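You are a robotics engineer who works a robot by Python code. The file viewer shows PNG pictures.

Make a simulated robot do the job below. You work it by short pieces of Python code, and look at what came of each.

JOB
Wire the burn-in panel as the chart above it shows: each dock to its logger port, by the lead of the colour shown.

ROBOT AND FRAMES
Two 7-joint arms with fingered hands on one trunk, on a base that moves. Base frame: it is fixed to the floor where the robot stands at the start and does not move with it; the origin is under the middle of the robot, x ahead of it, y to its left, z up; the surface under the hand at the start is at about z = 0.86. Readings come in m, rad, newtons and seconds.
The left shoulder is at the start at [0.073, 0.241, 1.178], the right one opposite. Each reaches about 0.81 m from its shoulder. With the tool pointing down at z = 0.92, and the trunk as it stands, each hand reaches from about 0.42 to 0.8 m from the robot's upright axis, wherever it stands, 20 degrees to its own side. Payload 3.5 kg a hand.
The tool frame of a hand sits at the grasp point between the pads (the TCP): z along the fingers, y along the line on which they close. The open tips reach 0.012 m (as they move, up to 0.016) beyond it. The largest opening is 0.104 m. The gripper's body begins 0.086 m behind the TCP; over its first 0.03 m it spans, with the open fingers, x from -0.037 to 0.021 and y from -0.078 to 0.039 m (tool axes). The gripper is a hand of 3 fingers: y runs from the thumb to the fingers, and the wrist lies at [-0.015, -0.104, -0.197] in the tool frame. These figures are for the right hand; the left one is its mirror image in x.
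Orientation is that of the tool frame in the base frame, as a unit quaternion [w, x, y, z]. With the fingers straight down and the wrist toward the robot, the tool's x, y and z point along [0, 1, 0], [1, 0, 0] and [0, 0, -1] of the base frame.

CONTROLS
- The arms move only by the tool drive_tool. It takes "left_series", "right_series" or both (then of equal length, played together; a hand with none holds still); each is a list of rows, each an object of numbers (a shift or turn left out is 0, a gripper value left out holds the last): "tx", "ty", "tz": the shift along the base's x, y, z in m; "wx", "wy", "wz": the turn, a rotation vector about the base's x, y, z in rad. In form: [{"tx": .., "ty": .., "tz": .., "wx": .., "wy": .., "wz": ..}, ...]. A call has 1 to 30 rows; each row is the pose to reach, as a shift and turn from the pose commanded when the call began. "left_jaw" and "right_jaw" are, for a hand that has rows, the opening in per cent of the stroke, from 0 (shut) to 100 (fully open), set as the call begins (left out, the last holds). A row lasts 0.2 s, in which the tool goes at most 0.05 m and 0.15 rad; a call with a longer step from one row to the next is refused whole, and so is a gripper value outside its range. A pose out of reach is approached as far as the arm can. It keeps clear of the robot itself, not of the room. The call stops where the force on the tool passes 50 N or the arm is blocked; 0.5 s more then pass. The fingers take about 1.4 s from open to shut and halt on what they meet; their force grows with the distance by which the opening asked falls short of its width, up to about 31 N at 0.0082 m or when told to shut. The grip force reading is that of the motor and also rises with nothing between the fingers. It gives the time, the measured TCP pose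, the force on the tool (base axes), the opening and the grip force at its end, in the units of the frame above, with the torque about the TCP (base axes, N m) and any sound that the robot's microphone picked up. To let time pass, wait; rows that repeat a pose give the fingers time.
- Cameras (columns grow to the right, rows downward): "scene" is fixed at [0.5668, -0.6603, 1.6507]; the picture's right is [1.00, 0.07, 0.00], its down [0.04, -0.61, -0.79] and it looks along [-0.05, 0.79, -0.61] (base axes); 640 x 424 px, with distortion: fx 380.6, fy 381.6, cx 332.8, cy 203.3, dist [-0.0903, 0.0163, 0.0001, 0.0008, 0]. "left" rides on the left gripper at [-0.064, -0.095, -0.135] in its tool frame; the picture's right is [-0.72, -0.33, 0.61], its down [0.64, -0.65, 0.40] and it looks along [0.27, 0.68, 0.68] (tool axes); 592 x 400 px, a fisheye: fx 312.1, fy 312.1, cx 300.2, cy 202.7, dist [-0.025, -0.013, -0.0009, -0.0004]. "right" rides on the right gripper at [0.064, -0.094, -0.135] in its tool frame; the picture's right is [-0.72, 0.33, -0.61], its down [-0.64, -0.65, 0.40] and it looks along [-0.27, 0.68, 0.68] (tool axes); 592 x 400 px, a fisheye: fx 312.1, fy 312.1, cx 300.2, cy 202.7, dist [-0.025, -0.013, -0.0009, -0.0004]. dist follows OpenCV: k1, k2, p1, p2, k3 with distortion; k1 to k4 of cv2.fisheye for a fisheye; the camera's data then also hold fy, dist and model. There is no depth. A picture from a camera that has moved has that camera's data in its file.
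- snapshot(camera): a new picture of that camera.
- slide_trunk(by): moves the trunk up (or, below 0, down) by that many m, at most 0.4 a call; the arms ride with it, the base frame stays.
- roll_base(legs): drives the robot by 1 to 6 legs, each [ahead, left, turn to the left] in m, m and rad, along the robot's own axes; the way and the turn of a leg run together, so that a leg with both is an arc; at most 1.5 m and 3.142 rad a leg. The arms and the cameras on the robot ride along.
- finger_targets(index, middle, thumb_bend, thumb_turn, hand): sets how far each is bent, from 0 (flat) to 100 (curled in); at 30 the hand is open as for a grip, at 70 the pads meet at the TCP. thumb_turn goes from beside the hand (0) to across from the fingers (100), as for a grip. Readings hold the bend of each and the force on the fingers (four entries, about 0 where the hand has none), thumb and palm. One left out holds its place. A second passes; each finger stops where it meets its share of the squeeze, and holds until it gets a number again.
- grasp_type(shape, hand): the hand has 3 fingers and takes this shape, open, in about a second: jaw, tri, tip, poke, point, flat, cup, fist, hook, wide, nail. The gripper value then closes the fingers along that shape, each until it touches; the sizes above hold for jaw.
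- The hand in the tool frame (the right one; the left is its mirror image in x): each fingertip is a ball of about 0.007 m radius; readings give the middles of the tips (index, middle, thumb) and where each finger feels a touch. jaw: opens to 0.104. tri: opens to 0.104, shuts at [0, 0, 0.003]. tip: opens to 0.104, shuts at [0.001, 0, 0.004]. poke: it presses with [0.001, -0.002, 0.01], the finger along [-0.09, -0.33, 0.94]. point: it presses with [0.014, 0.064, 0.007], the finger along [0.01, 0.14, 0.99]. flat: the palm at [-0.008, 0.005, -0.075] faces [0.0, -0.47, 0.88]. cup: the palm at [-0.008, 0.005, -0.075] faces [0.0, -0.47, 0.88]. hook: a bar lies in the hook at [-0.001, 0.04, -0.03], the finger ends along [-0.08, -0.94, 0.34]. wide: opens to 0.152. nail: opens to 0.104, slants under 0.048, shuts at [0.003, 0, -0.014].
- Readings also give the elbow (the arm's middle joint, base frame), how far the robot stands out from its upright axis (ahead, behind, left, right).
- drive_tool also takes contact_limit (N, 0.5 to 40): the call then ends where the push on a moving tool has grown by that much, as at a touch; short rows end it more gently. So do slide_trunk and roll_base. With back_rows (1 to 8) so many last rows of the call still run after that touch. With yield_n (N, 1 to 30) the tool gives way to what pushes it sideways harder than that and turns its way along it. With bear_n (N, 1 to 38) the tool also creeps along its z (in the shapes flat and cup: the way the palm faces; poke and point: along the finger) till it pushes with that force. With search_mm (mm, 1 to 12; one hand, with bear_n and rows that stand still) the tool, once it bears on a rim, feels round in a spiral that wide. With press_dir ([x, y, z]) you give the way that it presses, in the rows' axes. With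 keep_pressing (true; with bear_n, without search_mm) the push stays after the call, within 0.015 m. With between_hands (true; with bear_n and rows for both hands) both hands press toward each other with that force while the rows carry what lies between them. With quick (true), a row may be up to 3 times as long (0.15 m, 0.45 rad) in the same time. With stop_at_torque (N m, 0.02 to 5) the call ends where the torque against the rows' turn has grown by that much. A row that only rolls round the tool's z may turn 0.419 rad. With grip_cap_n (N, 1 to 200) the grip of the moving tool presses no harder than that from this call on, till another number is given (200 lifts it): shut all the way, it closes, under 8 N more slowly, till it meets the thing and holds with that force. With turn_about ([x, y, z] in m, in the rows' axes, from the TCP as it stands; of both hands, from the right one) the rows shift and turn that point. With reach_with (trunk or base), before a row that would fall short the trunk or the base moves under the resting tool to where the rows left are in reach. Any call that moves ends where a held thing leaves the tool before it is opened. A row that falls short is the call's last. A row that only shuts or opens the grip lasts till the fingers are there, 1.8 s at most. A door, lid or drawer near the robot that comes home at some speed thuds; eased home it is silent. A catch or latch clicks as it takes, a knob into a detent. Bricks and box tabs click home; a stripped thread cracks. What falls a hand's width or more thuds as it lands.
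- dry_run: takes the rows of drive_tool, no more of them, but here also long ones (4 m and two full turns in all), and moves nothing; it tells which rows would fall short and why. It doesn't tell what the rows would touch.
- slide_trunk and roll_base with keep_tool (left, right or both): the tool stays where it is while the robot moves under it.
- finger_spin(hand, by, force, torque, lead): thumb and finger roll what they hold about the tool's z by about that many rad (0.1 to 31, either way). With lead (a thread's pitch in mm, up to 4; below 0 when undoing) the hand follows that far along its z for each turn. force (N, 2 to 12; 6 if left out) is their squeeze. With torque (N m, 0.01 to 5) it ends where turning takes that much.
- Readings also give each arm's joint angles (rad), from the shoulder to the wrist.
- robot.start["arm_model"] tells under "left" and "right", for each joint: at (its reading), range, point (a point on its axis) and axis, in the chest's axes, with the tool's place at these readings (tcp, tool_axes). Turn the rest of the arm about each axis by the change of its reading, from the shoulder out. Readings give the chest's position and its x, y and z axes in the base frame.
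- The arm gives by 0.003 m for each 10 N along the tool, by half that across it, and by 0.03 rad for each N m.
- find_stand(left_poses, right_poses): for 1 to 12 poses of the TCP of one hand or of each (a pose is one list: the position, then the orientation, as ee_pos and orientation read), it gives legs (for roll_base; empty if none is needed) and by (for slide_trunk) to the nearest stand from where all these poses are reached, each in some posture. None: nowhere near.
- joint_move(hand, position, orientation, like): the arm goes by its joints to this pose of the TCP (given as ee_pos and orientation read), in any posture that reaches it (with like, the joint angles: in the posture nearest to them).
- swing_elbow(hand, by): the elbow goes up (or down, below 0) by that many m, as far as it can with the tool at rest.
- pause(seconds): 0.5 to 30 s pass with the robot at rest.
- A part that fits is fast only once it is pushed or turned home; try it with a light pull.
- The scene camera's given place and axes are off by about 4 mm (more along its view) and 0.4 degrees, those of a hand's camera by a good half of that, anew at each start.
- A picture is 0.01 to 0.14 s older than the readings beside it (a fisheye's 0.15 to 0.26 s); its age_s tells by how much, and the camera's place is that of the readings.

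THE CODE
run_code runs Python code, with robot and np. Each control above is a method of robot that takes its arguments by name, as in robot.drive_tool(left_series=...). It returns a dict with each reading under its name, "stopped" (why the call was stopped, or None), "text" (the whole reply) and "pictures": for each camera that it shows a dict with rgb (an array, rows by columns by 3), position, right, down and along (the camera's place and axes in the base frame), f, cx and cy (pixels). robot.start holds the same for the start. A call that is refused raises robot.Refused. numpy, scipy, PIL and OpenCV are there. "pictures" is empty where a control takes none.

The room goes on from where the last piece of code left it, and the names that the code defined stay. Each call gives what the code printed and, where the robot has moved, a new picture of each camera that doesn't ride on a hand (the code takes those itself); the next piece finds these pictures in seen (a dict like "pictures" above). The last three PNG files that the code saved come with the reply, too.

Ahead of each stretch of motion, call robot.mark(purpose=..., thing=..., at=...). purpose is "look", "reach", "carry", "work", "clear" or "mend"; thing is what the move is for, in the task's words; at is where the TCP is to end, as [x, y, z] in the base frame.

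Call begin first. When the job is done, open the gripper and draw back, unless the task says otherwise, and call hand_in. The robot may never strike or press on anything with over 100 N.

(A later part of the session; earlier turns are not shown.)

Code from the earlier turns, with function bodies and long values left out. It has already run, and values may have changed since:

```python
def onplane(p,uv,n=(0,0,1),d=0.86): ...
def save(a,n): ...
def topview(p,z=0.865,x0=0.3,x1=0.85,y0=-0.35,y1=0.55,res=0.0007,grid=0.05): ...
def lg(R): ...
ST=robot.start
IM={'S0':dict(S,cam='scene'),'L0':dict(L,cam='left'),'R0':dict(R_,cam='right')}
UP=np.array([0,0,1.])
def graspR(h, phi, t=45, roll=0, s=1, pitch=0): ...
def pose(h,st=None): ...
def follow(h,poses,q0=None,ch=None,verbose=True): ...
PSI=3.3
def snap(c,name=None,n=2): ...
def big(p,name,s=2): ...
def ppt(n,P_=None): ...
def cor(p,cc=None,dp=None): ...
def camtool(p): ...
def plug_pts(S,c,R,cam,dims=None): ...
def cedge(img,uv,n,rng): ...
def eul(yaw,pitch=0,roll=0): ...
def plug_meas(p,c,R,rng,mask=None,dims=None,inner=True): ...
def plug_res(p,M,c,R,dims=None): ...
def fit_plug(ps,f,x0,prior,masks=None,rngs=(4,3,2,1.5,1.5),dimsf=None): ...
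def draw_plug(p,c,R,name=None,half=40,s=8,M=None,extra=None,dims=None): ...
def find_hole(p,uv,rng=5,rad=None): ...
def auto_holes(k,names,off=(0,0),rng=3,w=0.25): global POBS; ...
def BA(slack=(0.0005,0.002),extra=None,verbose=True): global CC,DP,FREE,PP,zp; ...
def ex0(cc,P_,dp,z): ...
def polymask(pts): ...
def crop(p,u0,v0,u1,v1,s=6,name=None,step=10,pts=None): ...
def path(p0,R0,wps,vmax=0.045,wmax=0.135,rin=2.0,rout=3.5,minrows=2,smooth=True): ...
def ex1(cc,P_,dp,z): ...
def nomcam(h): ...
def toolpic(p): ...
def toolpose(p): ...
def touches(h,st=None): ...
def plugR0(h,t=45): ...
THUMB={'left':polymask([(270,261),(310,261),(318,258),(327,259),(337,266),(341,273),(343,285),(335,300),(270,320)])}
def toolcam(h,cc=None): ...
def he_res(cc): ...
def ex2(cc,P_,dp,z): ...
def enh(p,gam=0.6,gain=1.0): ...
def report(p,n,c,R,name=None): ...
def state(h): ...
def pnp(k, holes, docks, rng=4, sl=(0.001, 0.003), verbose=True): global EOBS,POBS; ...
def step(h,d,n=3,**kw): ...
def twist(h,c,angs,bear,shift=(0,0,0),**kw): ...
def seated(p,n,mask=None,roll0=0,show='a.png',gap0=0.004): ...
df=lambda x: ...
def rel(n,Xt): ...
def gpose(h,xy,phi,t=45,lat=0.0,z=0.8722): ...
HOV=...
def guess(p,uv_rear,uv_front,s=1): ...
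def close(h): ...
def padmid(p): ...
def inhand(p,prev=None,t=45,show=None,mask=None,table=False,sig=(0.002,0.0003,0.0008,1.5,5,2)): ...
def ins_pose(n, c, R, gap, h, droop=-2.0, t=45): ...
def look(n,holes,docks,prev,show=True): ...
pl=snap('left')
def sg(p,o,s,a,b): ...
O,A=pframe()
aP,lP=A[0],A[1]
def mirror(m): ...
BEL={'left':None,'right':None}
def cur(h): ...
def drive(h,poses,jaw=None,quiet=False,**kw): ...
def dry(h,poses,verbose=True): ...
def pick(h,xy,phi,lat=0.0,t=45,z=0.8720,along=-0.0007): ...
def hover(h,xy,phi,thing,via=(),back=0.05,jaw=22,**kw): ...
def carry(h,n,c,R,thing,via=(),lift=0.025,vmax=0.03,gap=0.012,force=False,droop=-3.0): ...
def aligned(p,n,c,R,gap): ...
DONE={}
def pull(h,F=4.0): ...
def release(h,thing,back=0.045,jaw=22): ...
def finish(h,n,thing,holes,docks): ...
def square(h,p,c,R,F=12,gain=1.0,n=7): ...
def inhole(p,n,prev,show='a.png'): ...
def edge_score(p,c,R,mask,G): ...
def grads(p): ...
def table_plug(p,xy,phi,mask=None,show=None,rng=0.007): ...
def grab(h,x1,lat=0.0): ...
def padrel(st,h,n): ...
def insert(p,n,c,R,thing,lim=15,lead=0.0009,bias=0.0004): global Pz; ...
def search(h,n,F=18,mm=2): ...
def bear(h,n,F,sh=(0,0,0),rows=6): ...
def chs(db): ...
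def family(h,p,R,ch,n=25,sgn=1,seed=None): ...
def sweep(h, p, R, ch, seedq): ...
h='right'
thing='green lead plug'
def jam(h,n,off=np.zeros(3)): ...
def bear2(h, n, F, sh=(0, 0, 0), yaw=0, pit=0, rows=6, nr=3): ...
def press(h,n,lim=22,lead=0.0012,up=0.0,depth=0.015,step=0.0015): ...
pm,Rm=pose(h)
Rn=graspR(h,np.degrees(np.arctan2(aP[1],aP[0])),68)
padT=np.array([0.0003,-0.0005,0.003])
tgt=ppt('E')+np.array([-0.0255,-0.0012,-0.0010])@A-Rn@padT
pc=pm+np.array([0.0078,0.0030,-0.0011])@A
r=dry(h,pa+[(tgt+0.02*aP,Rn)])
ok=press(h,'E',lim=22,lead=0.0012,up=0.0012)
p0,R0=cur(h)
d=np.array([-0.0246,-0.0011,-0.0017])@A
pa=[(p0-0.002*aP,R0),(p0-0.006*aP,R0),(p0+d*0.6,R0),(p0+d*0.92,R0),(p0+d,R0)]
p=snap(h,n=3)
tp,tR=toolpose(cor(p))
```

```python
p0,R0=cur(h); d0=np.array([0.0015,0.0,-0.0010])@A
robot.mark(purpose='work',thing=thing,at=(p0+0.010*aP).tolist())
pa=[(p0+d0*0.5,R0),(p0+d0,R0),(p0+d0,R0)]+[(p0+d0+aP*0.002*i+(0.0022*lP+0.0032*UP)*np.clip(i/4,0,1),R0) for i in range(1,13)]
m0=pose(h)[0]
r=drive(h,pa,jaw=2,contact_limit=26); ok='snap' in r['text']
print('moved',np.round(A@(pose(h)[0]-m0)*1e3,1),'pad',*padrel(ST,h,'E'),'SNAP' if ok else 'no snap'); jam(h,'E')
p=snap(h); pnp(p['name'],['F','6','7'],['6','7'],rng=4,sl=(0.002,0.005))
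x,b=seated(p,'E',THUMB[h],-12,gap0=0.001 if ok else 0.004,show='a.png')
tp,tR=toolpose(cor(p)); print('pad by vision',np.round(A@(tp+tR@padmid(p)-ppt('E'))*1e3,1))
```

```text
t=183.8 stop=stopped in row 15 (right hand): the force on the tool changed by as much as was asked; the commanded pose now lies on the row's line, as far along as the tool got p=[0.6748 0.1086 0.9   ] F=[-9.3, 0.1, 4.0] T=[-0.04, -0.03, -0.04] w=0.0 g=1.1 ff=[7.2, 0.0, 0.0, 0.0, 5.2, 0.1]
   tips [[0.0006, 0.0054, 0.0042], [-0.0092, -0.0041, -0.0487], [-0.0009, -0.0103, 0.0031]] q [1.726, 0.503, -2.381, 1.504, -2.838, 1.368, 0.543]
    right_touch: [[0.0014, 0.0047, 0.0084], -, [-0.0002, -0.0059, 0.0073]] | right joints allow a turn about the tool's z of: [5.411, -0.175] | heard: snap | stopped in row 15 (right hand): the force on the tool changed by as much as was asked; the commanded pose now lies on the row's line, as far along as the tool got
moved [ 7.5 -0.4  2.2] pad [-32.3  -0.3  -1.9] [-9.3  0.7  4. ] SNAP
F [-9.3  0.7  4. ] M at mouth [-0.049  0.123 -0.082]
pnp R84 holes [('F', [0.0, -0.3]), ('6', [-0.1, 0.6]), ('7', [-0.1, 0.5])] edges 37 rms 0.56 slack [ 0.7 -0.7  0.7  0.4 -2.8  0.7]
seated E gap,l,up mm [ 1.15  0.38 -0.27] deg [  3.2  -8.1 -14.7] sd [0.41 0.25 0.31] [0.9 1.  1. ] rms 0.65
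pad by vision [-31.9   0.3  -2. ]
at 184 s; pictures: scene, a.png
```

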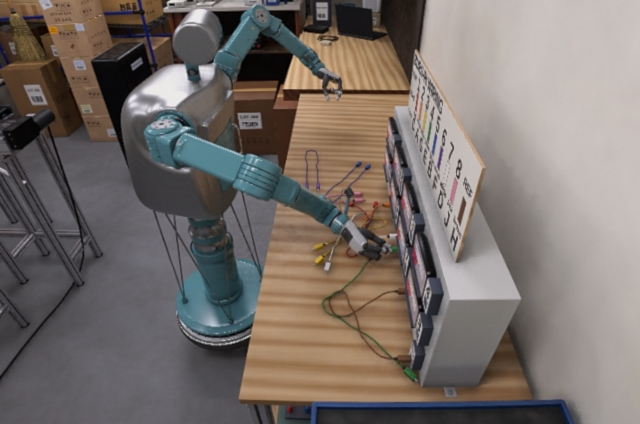

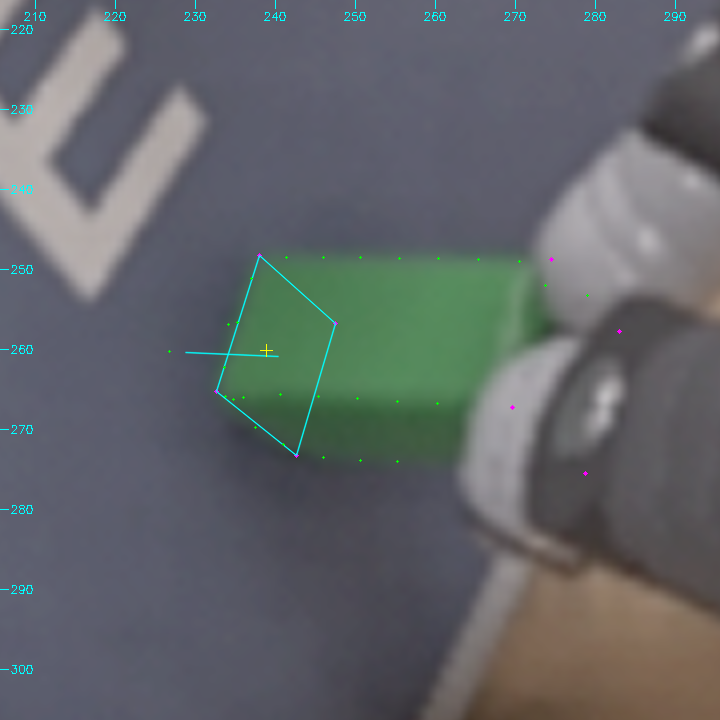

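```python
def off(h,thing,jaw=22,back=0.045,t=45):
    # open and draw back and up, tilting the hand back to its picking angle
    BEL[h]=None; p0,R0=cur(h); Rn=graspR(h,PSI,t); tgt=p0+back*(-aP*0.707+UP*0.707)
    robot.mark(purpose='clear',thing=thing,at=tgt.tolist())
    pa=[(p0-aP*0.004,R0)]+path(p0-aP*0.004,R0,[(tgt,Rn)],vmax=0.018,wmax=0.13,rin=1.5,rout=2)
    drive(h,pa,jaw=jaw); BEL[h]=None
PSI=np.degrees(np.arctan2(aP[1],aP[0]))
off(h,thing)
p=snap(h,n=3); pnp(p['name'],['F','G','6','7','C'],['6','7'],rng=5,sl=(0.002,0.005))
x,b=seated(p,'E',HOV[h],-14,gap0=0.001,show='c.png'); DONE['E']=x
x,b=seated(p,'D',HOV[h],0,gap0=0.001,show=None)
big(p,'b.png')
s=snap('scene',n=4); save(topview(cor(s),0.867,0.33,0.76,0.0,0.75,0.0006),'a.png')
```

```text
t=185.7 stop=None p=[0.6474 0.1066 0.9318] F=[0.0, -0.2, -0.3] T=[-0.03, 0.01, 0.01] w=0.0226 g=0.2 ff=[0.0, 0.0, 0.0, 0.0, 0.0, 0.0]
   tips [[-0.0003, 0.0178, 0.0039], [-0.0081, -0.0044, -0.0481], [-0.0003, -0.0192, 0.0024]] q [1.887, 0.635, -2.218, 1.655, -2.449, 1.361, -0.012]
    right joints allow a turn about the tool's z of: [6.283, -0.524]
pnp R85 holes [('F', [0.0, 0.0]), ('G', [0.1, -0.1]), ('6', [-0.3, 0.9]), ('7', [-0.4, 0.2]), ('C', [0.2, -0.7])] edges 40 rms 0.58 slack [-1.   0.8  0.4 -0.6  0.8 -0.8]
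seated E gap,l,up mm [ 1.43  0.06 -0.29] deg [  1.   -4.4 -14.8] sd [0.33 0.21 0.35] [0.8 1.4 0.7] rms 0.92
seated D gap,l,up mm [0.46 0.46 0.13] deg [ 0.7 -2.6 -1.3] sd [0.32 0.12 0.36] [0.4 1.4 0.7] rms 0.74
at 186 s; pictures: scene, c.png, b.png, a.png
```

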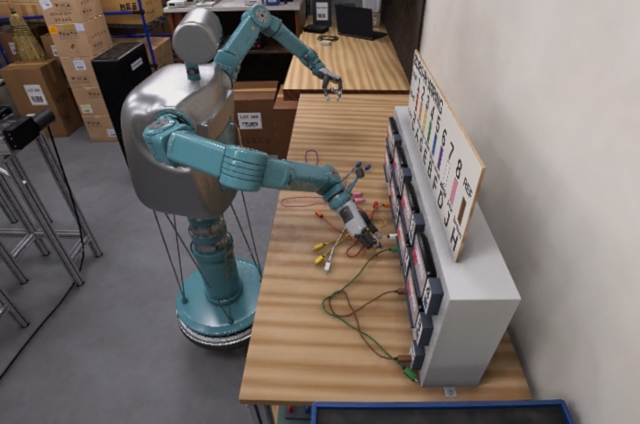

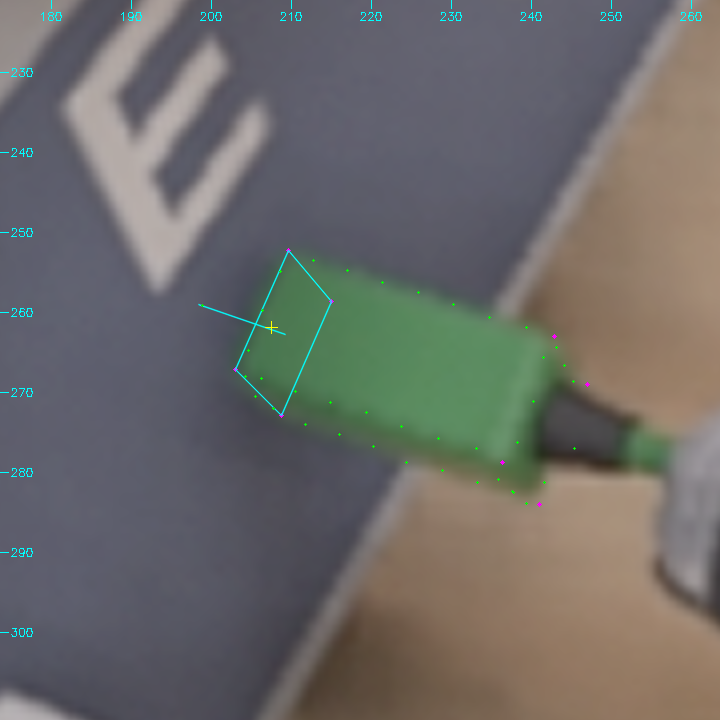

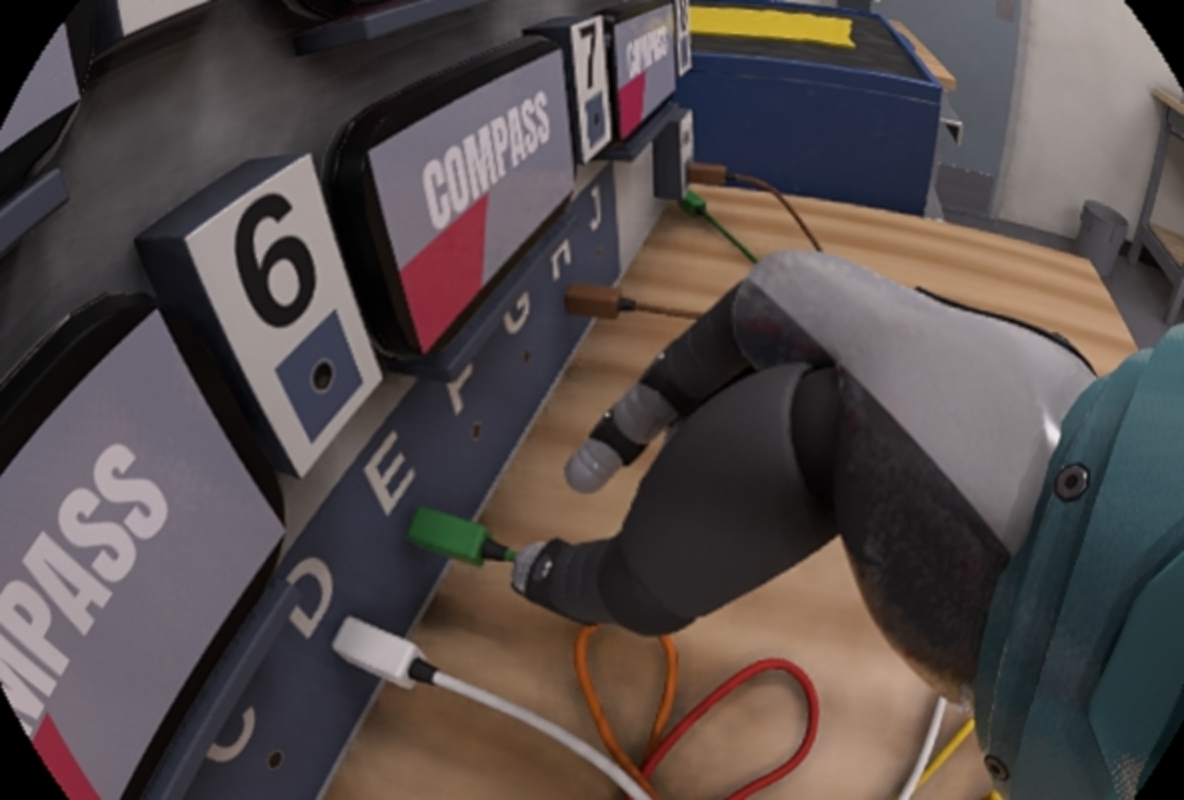

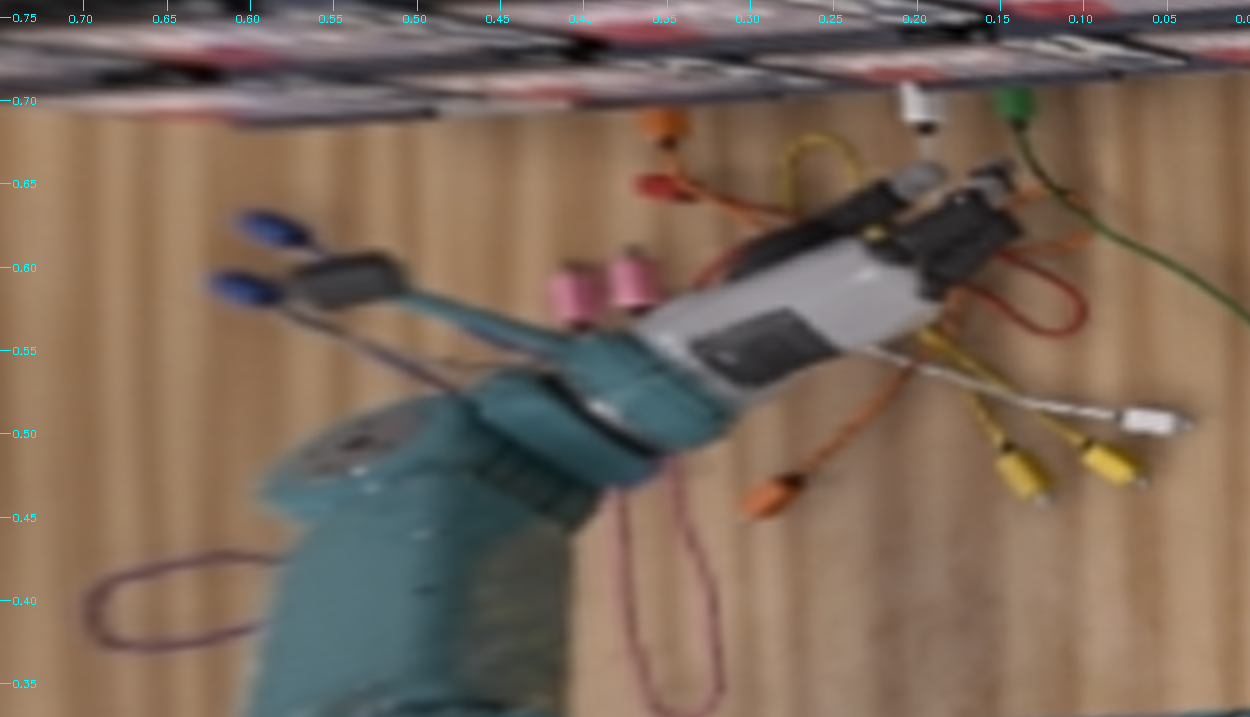

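```python
ks=[k for k,q in IM.items() if q['cam']=='scene']; print([(k,IM[k]['st']['t']) for k in ks])
print([(k,q['st']['t'],np.round(q['st']['left_ee_pos'],2).tolist()) for k,q in IM.items() if q['cam']=='left'][-14:])
sel=[IM[k] for k in ks if 137<=IM[k]['st']['t']<=138]
av=dict(sel[0],rgb=np.mean([q['rgb'] for q in sel],0).astype(np.uint8))
crop(av,275,150,400,262,10,'a.png')
pl=snap('left'); big(pl,'b.png')
```

```text
Traceback (most recent call last):
  File "code109", line 1, in <module>
    ks=[k for k,q in IM.items() if q['cam']=='scene']; print([(k,IM[k]['st']['t']) for k in ks])
                                                                 ~~~~~^^^^^^
KeyError: 'st'
at 186 s; pictures: none, as the robot has not moved
```

```python
ks=[k for k,q in IM.items() if q['cam']=='scene' and 'st' in q]; print([(k,IM[k]['st']['t']) for k in ks])
print([(k,q['st']['t'],np.round(q['st']['left_ee_pos'],2).tolist()) for k,q in IM.items() if q['cam']=='left' and 'st' in q][-14:])
sel=[IM[k] for k in ks if 137<=IM[k]['st']['t']<=138]
av=dict(sel[0],rgb=np.mean([q['rgb'] for q in sel],0).astype(np.uint8))
crop(av,275,150,400,262,10,'a.png')
pl=snap('left'); big(pl,'b.png')
```

```text
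[('S1', 4.1), ('S2', 5.4), ('S5', 9.8), ('S8', 20.6), ('S31', 37.6), ('S42', 65.4), ('S47', 78.3), ('S49', 81.2), ('S57', 101.6), ('S64', 137.2), ('S65', 137.2), ('S68', 139.1), ('S72', 148.3), ('S86', 185.7)]
[('L24', 26.2, [0.69, 0.16, 0.9]), ('L25', 29.0, [0.69, 0.16, 0.9]), ('L26', 31.8, [0.69, 0.17, 0.9]), ('L27', 33.8, [0.67, 0.16, 0.9]), ('L28', 35.5, [0.67, 0.16, 0.9]), ('L29', 37.6, [0.67, 0.16, 0.9]), ('L32', 44.4, [0.44, 0.09, 0.91]), ('L34', 48.8, [0.41, 0.08, 0.87]), ('L35', 55.0, [0.66, 0.31, 0.91]), ('L37', 58.9, [0.68, 0.31, 0.91]), ('L38', 60.0, [0.68, 0.31, 0.9]), ('L39', 61.9, [0.65, 0.31, 0.94]), ('L40', 65.4, [0.47, 0.45, 1.02]), ('L44', 68.5, [0.47, 0.68, 1.02])]
at 186 s; pictures: a.png, b.png
```

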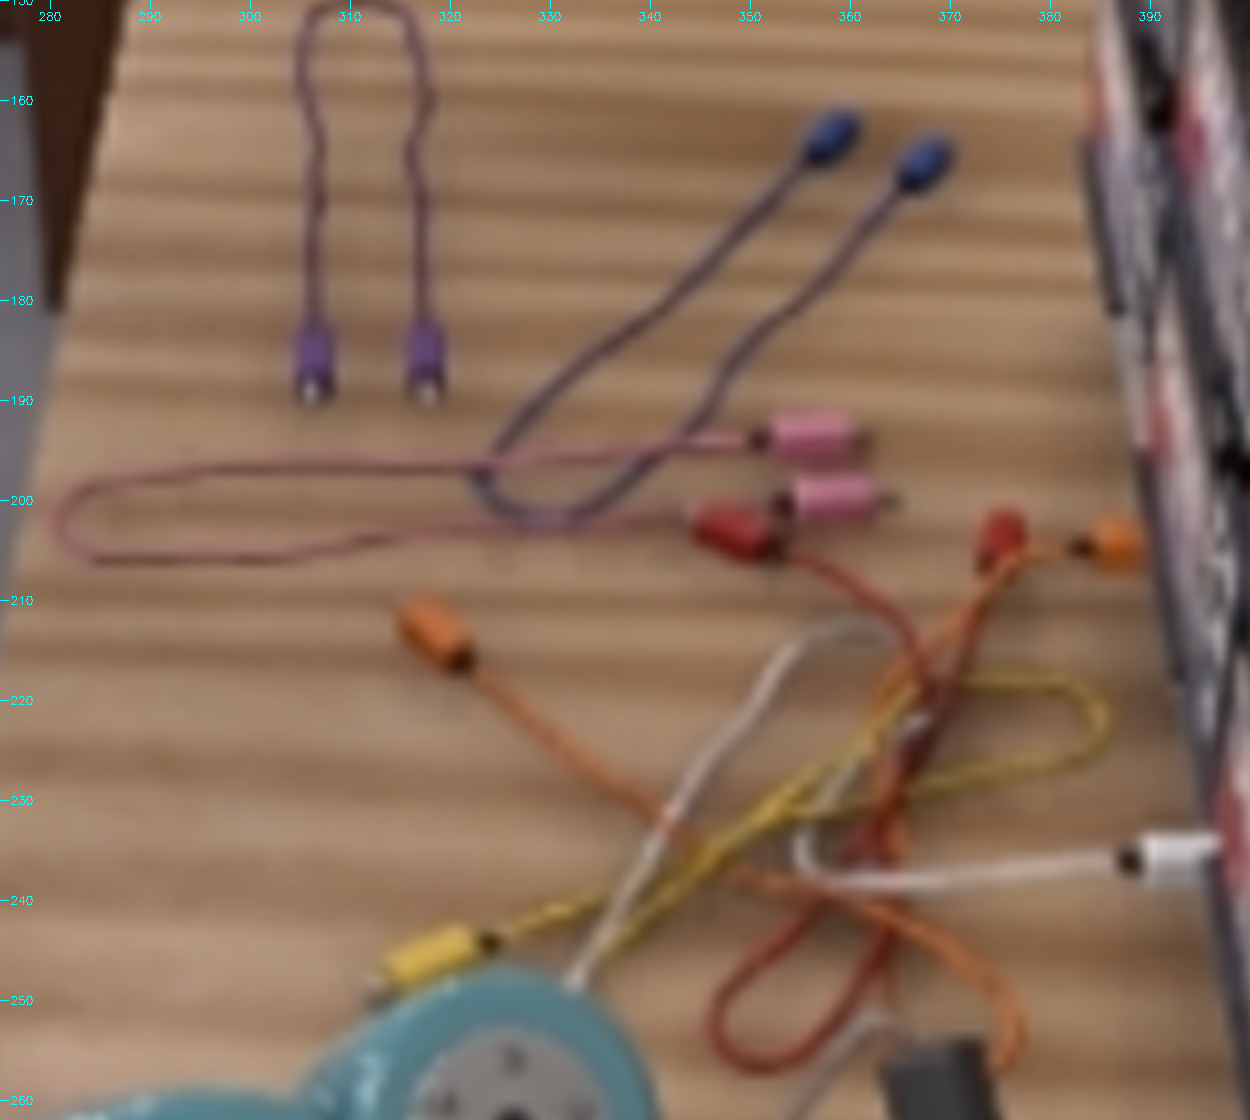

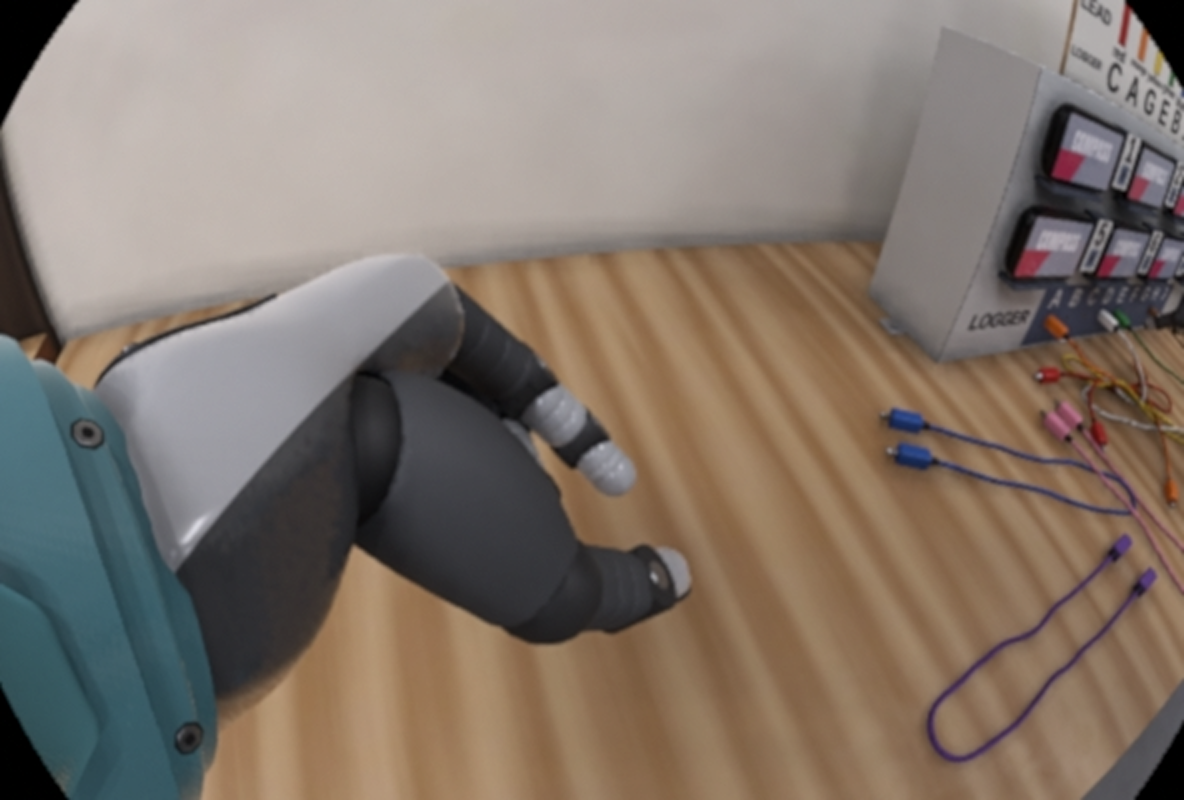

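```python
big(IM['L40'],'a.png'); big(IM['L39'],'b.png')
pl=snap('left',n=6); crop(pl,490,150,592,270,9,'c.png')
```

```text
at 186 s; pictures: a.png, b.png, c.png
```

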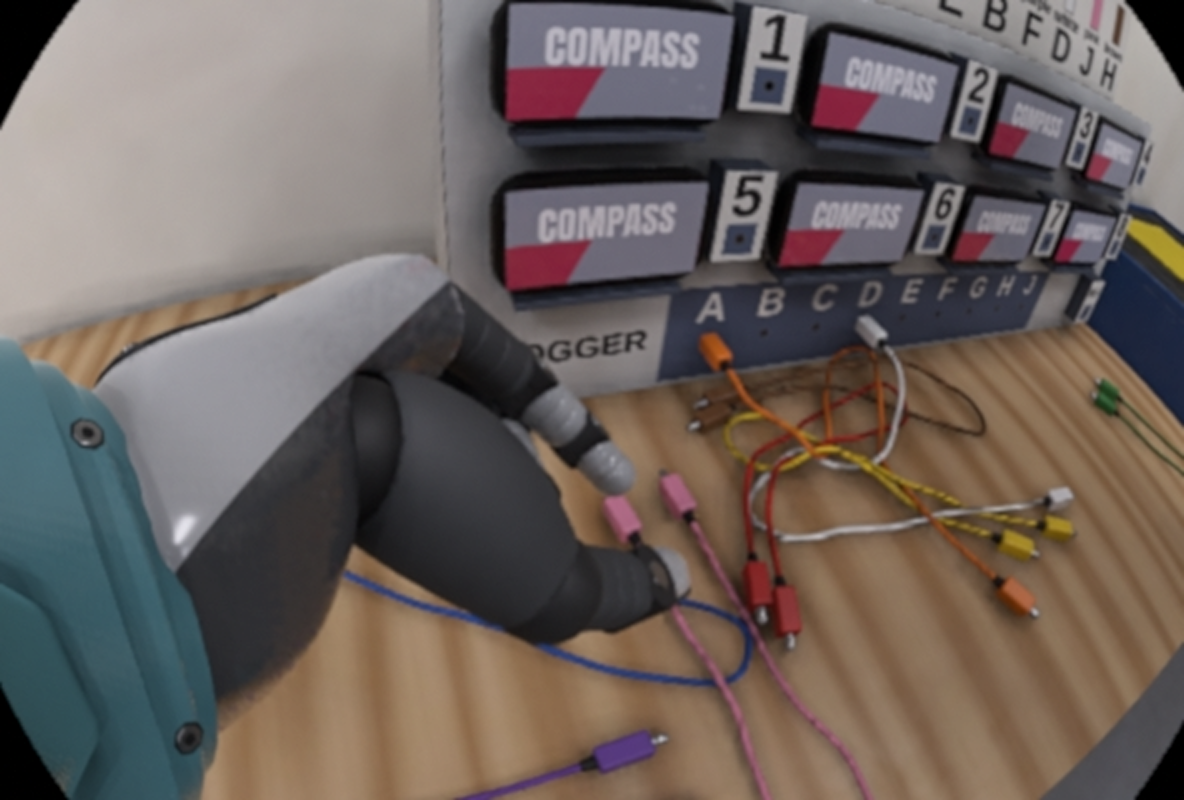

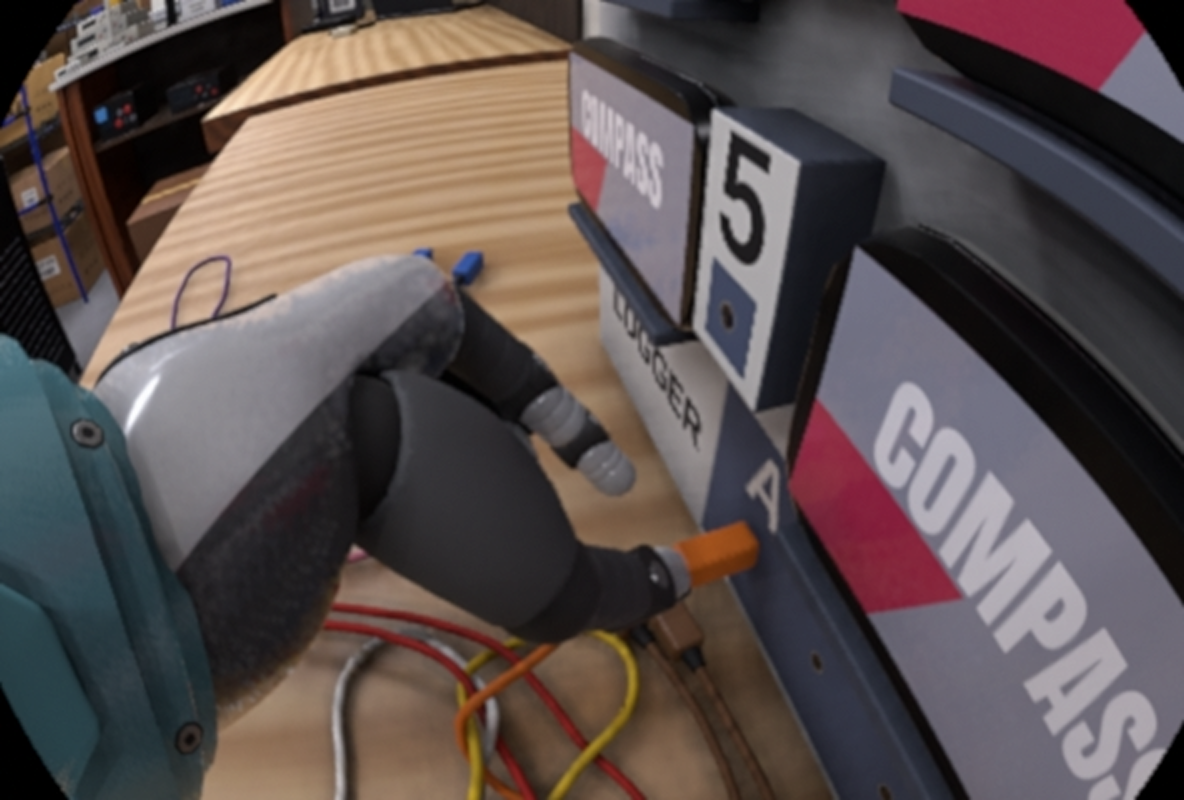

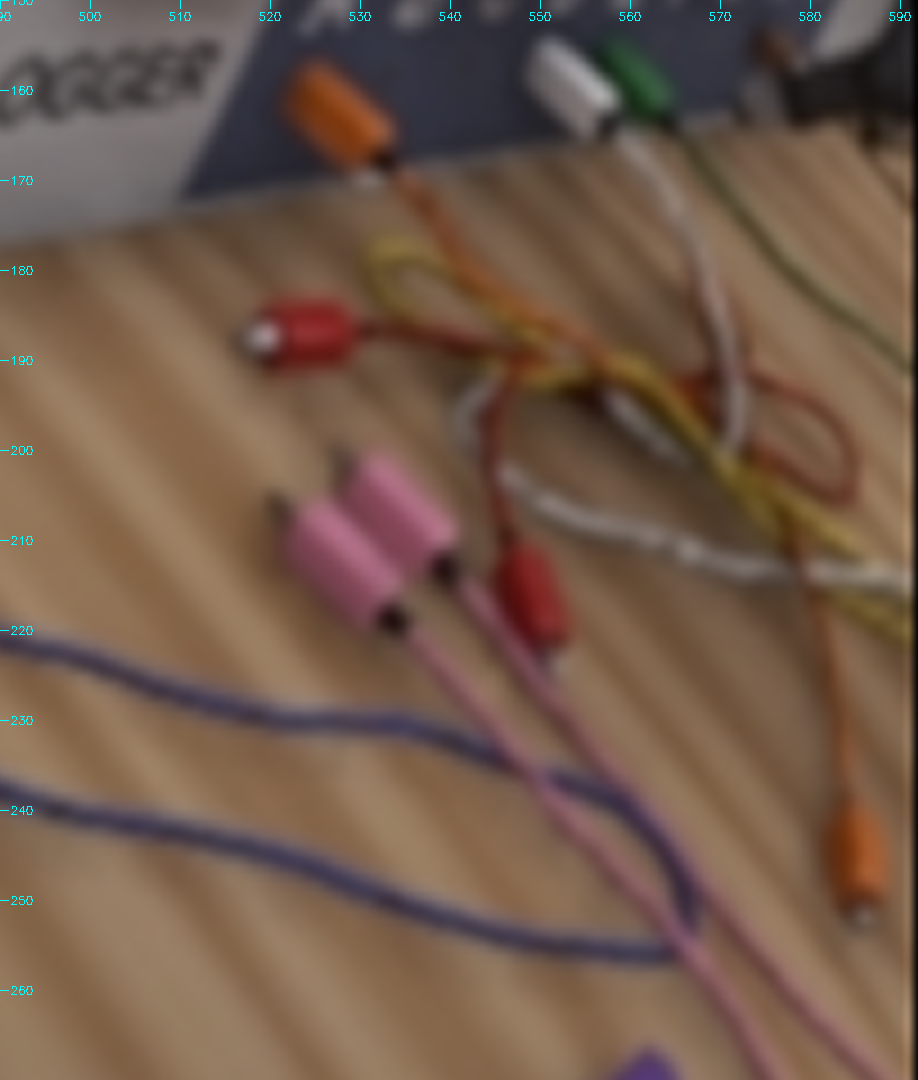

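```python
s=IM['S65']
print(sg(s,(275,150),10,(790,500),(880,497)), sg(s,(275,150),10,(770,437),(855,433)))
h='right'; thing='pink lead plug'; xy=(0.589,0.366); phi=3
p=hover(h,xy,phi,thing,via=[(np.array([0.605,0.20,0.95]),graspR(h,3)),(np.array([0.56,0.33,0.93]),graspR(h,3))])
if p: big(p,'b.png')
```

```text
(array([0.591 , 0.3703]), np.float64(7.453571131537536)) (array([0.5827, 0.4063]), np.float64(8.86068419839849))
rows 10
every row is in reach
t=187.9 stop=None p=[0.5515 0.3652 0.9063] F=[0.5, -0.5, -0.4] T=[0.0, 0.02, -0.02] w=0.0226 g=0.1 ff=[0.1, 0.0, 0.0, 0.0, 0.1, 0.1]
   tips [[-0.0003, 0.0178, 0.0039], [-0.0081, -0.0044, -0.0481], [-0.0003, -0.0192, 0.0024]] q [1.693, -0.009, -2.026, 1.569, -2.246, 1.859, 0.309]
    right joints allow a turn about the tool's z of: [3.84, -1.396]
at 188 s; pictures: scene, b.png
```

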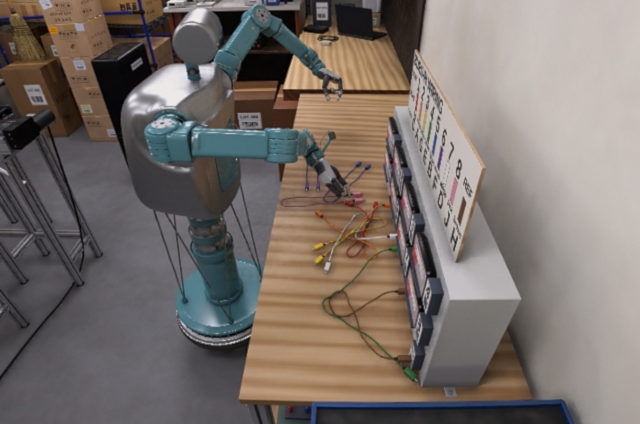

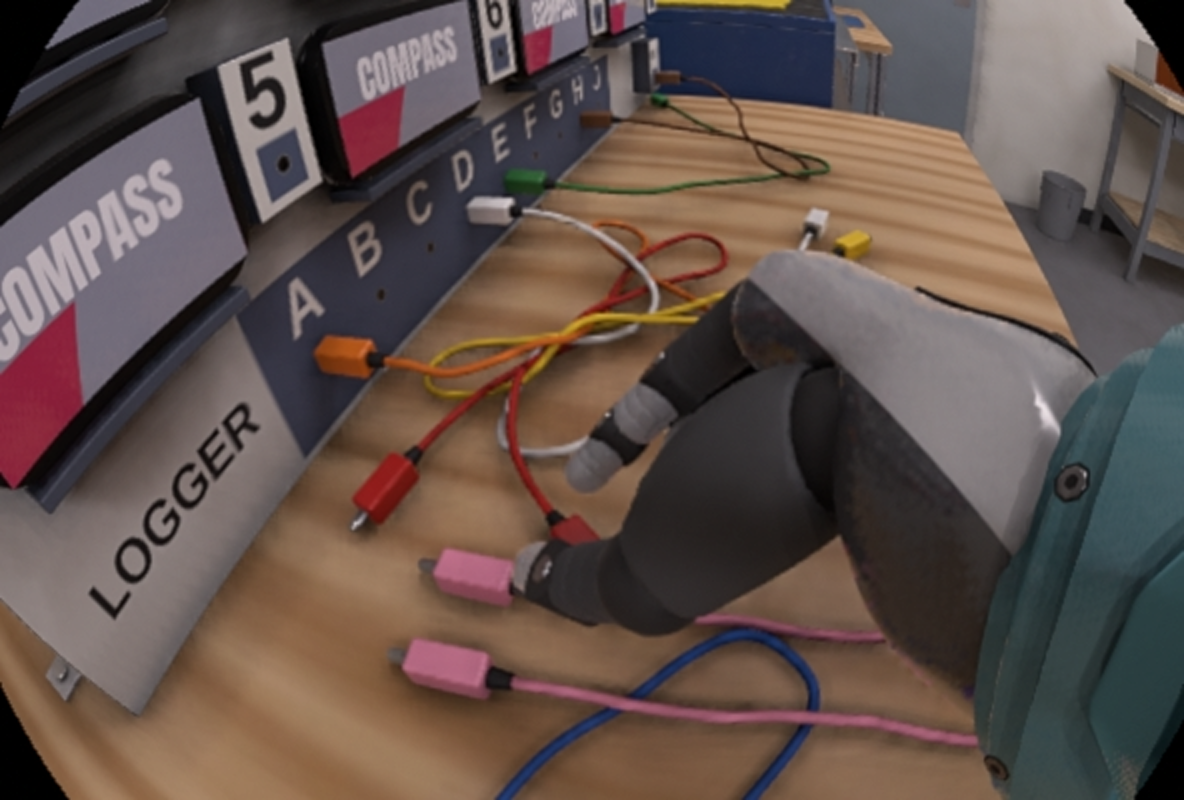

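```python
p=snap(h,n=5)
pnp(p['name'],['B','C','5','6'],['5','6'],rng=6,sl=(0.002,0.005))
x1,b=table_plug(p,(0.590,0.368),5,show='a.png')
x2,b=table_plug(p,(0.581,0.404),7,show=None)
g=guess(p,(403,463),(368,512),2); print('r2',g); xr2,b=table_plug(p,g[0],g[1],show=None)
print('r1 rear',onplane(cor(p),np.array([560,522])/2,d=0.868))
crop(p,195,95,385,245,7,'b.png')
```

```text
pnp R90 holes [('B', [0.1, -0.1]), ('C', [0.1, -0.1]), ('5', [-0.2, 0.2]), ('6', [-0.3, 0.4])] edges 35 rms 0.49 slack [ 1.3 -4.1  1.4  1.1  0.8  1.1]
plug centre [0.5889 0.3716] phi,roll,pitch [ 8.  -2.9 -0.3] score 0.74 rms 0.65 n 35
plug centre [0.5802 0.407 ] phi,roll,pitch [10.9 -1.1 -0.2] score 0.79 rms 0.84 n 41
r2 (array([0.6469, 0.3478]), np.float64(92.10102887451536))
plug centre [0.6464 0.3485] phi,roll,pitch [84.5 -5.4  1.6] score 0.85 rms 0.97 n 41
r1 rear [0.5705 0.3396 0.868 ]
at 188 s; pictures: a.png, b.png
```

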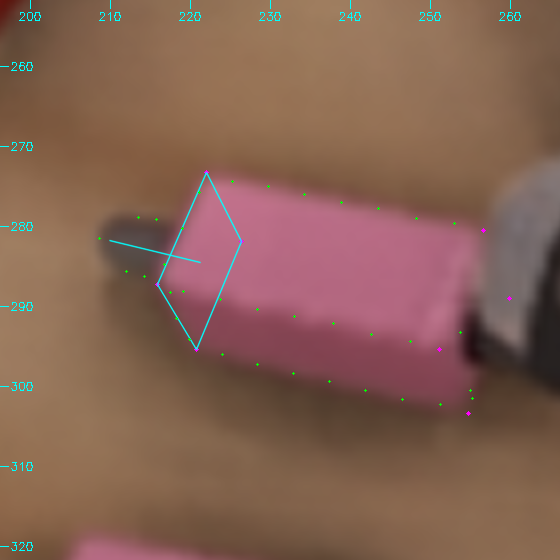

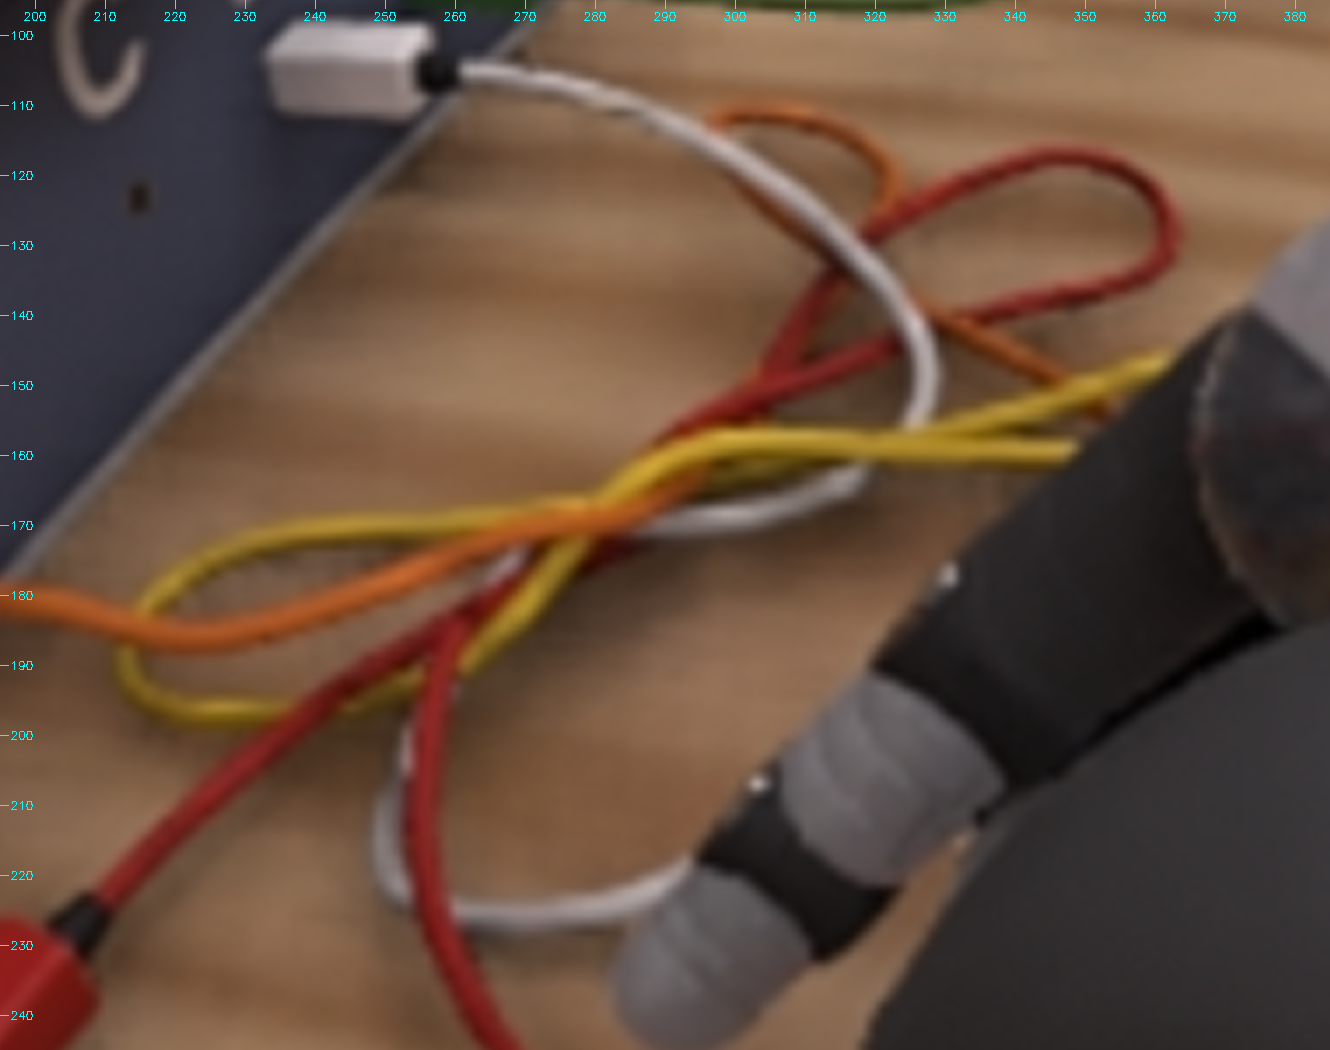

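```python
tp,tR=toolpose(cor(p)); print('vision tool',tp.round(4),'cmd',cur(h)[0].round(4),'reading',pose(h)[0])
def grab2(h,p,x1,lat=0.0,gain=0.5):
    # allow for half of the gap between where the picture and the command put the hand
    tp,tR=toolpose(cor(p)); e=(tp-0.5*(cur(h)[0]+pose(h)[0]))[:2]; x=x1.copy(); x[:2]-=gain*e; print('offset mm',np.round(e*1e3,1))
    return grab(h,x,lat)
g=grab2(h,p,x1)
if g: c,R,xh=g
big(IM[list(IM)[-1]],'b.png')
```

```text
vision tool [0.5504 0.3627 0.9092] cmd [0.5516 0.363  0.9076] reading [0.5515 0.3652 0.9063]
offset mm [-1.2 -1.4]
t=191.1 stop=stopped in row 13 (right hand): the force on the tool changed by as much as was asked; the commanded pose now lies on the row's line, as far along as the tool got p=[0.5858 0.3723 0.8727] F=[-0.4, 0.4, 0.6] T=[0.04, 0.04, -0.03] w=0.0228 g=0.0 ff=[0.1, 0.1, 0.0, 0.0, 0.7, 0.0]
   tips [[-0.0003, 0.0178, 0.0039], [-0.0081, -0.0044, -0.0481], [0.0011, -0.0189, 0.003]] q [1.639, -0.033, -2.094, 1.41, -2.335, 1.686, 0.213]
    right_touch: [-, -, [-0.0053, -0.0214, 0.01]] | right joints allow a turn about the tool's z of: [4.189, -1.047] | stopped in row 13 (right hand): the force on the tool changed by as much as was asked; the commanded pose now lies on the row's line, as far along as the tool got
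dz 0.0007 dxy [-0.001   0.0014]
t=192.6 stop=None p=[0.5857 0.3722 0.8727] F=[-0.5, -0.1, 0.5] T=[0.04, 0.03, -0.05] w=0.0096 g=13.8 ff=[13.8, 0.0, 0.1, 0.0, 14.3, 0.1]
   tips [[0.0001, 0.0095, 0.004], [-0.0094, -0.0033, -0.053], [0.0001, -0.0115, 0.0013]] q [1.639, -0.033, -2.094, 1.412, -2.335, 1.686, 0.213]
    left_mean force: [0.08, 0.11, -0.02] | right_mean force: [-0.08, 0.06, 1.13] | right_touch: [[0.0012, 0.0056, 0.0036], -, [-0.0002, -0.007, 0.003]] | right joints allow a turn about the tool's z of: [4.189, -1.047]
in hand: mm [14.59 -0.31 -2.92] deg [ 0.6 -0.3  0.2] sd [0.21 0.3  0.4 ] [0.7 0.7 1.2] rms 0.79 n 22 tip(a,l,up) [26.4  0.8 -4.7]
at 193 s; pictures: scene, c.png, b.png
```

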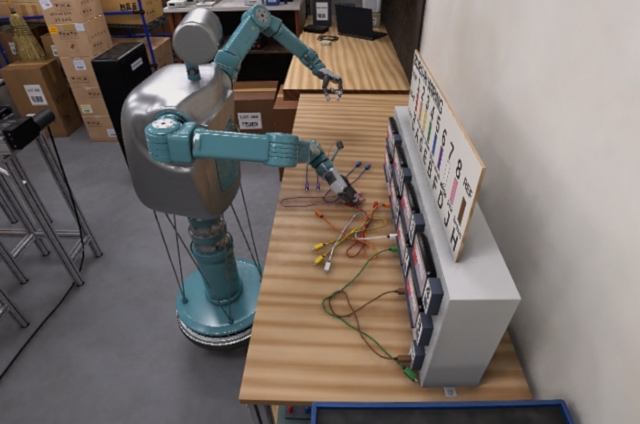

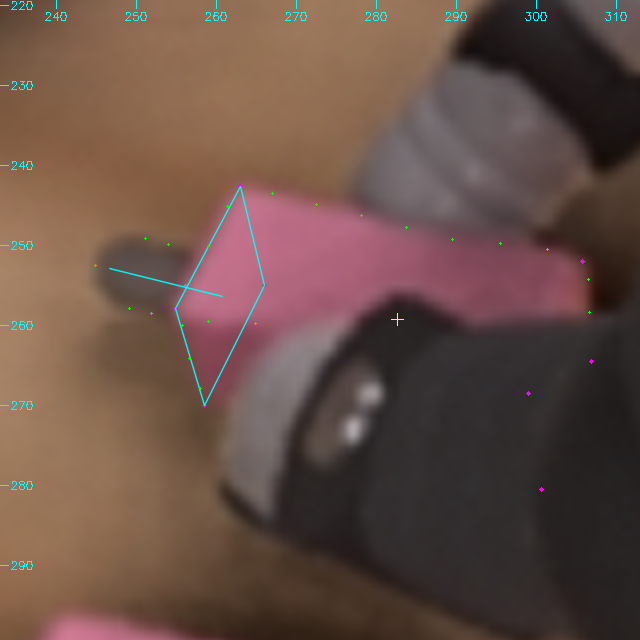

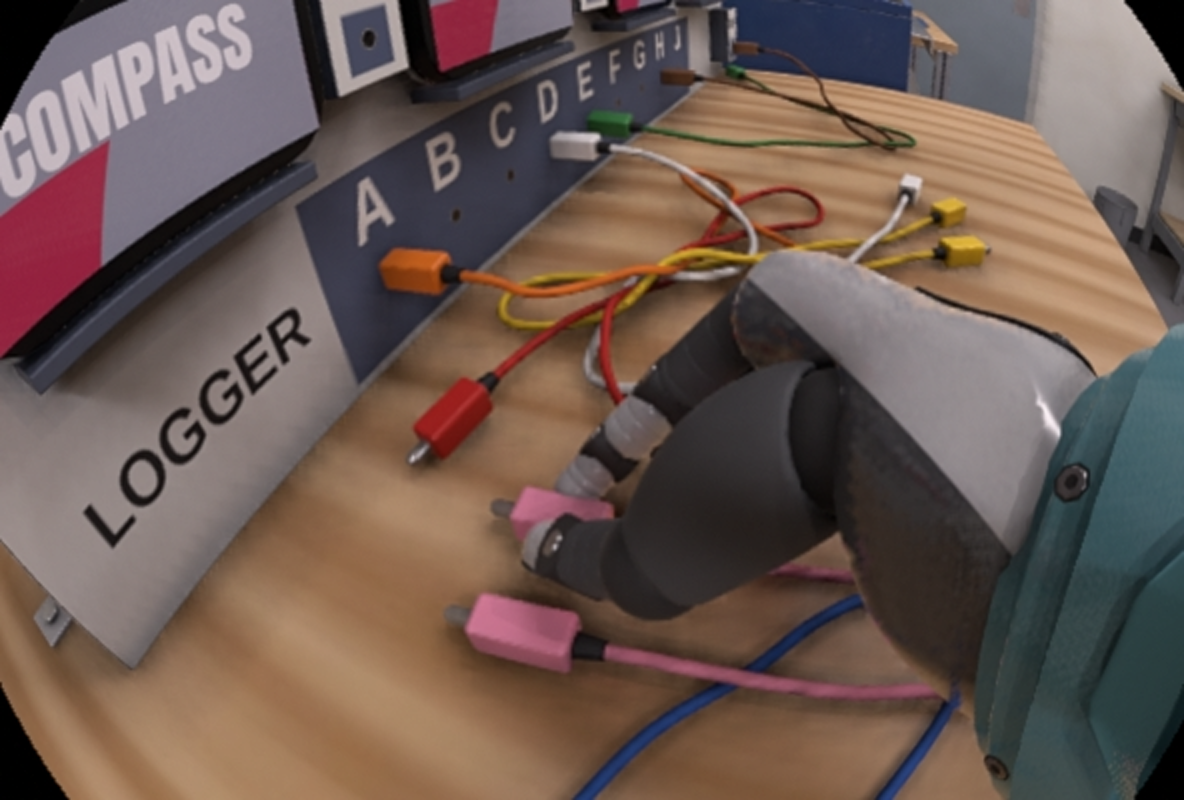

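```python
p0,R0=cur(h)
via=[(p0+[0,0,0.03],R0),(np.array([0.56,0.33,1.06]),graspR(h,15,58)),(np.array([0.545,0.21,1.17]),graspR(h,15,68)),(np.array([0.56,0.07,1.13]),graspR(h,8,62)),(np.array([0.61,-0.04,1.02]),graspR(h,4,52)),(np.array([0.645,-0.083,0.945]),graspR(h,3,47))]
Pi,Ri=ins_pose('J',c,R,0.012,h,droop=-3)
pa=path(p0,R0,via+[(Pi-0.02*aP+[0,0,0.005],Ri),(Pi,Ri)],vmax=0.035); print(len(pa)); dry(h,pa); follow(h,pa)
Rn=graspR(h,PSI,63); dry(h,pa+[(ppt('J')-0.044*aP,Rn),(ppt('J')-0.02*aP,Rn)])
```

```text
28
every row is in reach
  max err 0.0001 min margin 0.15 end q [ 1.58  0.9  -1.83  1.16 -2.55  0.96 -0.56] elbow [ 0.281 -0.034  1.143]
right hand would fall short: row 29 (row 29: joint 3, 5 at its end (1 is at the shoulder); short by 0.002 m and 0.07 rad; another posture of the arm reaches the last pose; with reach_with the robot looks for a place from which the rows are in reach)
at 193 s; pictures: scene
```

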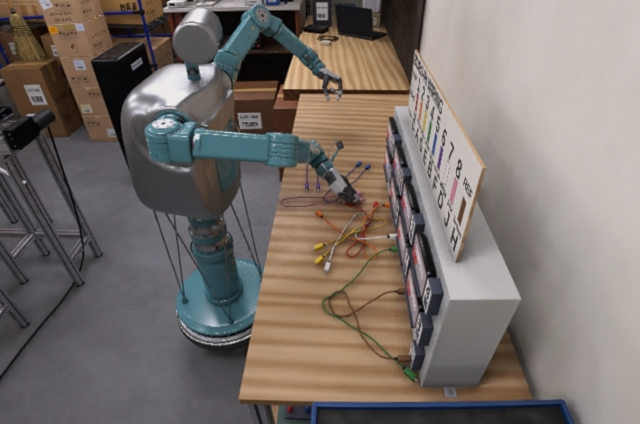

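```python
p=carry(h,'J',c,R,thing,via=via,lift=0,vmax=0.035)
big(p,'a.png')
pnp(p['name'],['J','7','8'],['7','8'],rng=5,sl=(0.002,0.005))
c,R,xi,_=inhand(p,xh,show='c.png'); report(p,'J',c,R,'b.png')
```

```text
rows 28
every row is in reach
t=199.1 stop=None p=[ 0.6878 -0.0903  0.9048] F=[0.3, 0.4, 0.5] T=[0.02, 0.0, -0.03] w=0.0083 g=14.0 ff=[11.8, 0.0, 0.0, 0.0, 12.0, 0.0]
   tips [[0.0001, 0.0095, 0.004], [-0.0075, -0.0021, -0.06], [0.0019, -0.0122, 0.0031]] q [1.78, 0.836, -2.211, 1.161, -2.421, 0.855, -0.41]
    right_touch: [[0.0008, 0.0059, 0.0038], -, [0.002, -0.0067, 0.0032]] | right joints allow a turn about the tool's z of: [0.873, -0.349]
pnp R92 holes [('J', [0.2, -0.2]), ('7', [0.1, -2.5]), ('8', [-0.2, 0.3])] edges 31 rms 0.73 slack [ 0.1  0.3 -0.4 -1.1 -1.2  0.8]
in hand: mm [14.73 -0.56 -2.24] deg [-0.8 -3.6  1.2] sd [0.19 0.26 0.36] [1.  1.4 1.4] rms 1.00 n 23 tip(a,l,up) [27.6  0.1 -2.4]
tip - socket (a,l,up) mm [-9.29 -1.87  0.52] yaw,elev deg [-1.1  0.6] | vision tool - reading mm [-0.4 -0.5 -0.4]
at 201 s; pictures: scene, a.png, c.png, b.png
```

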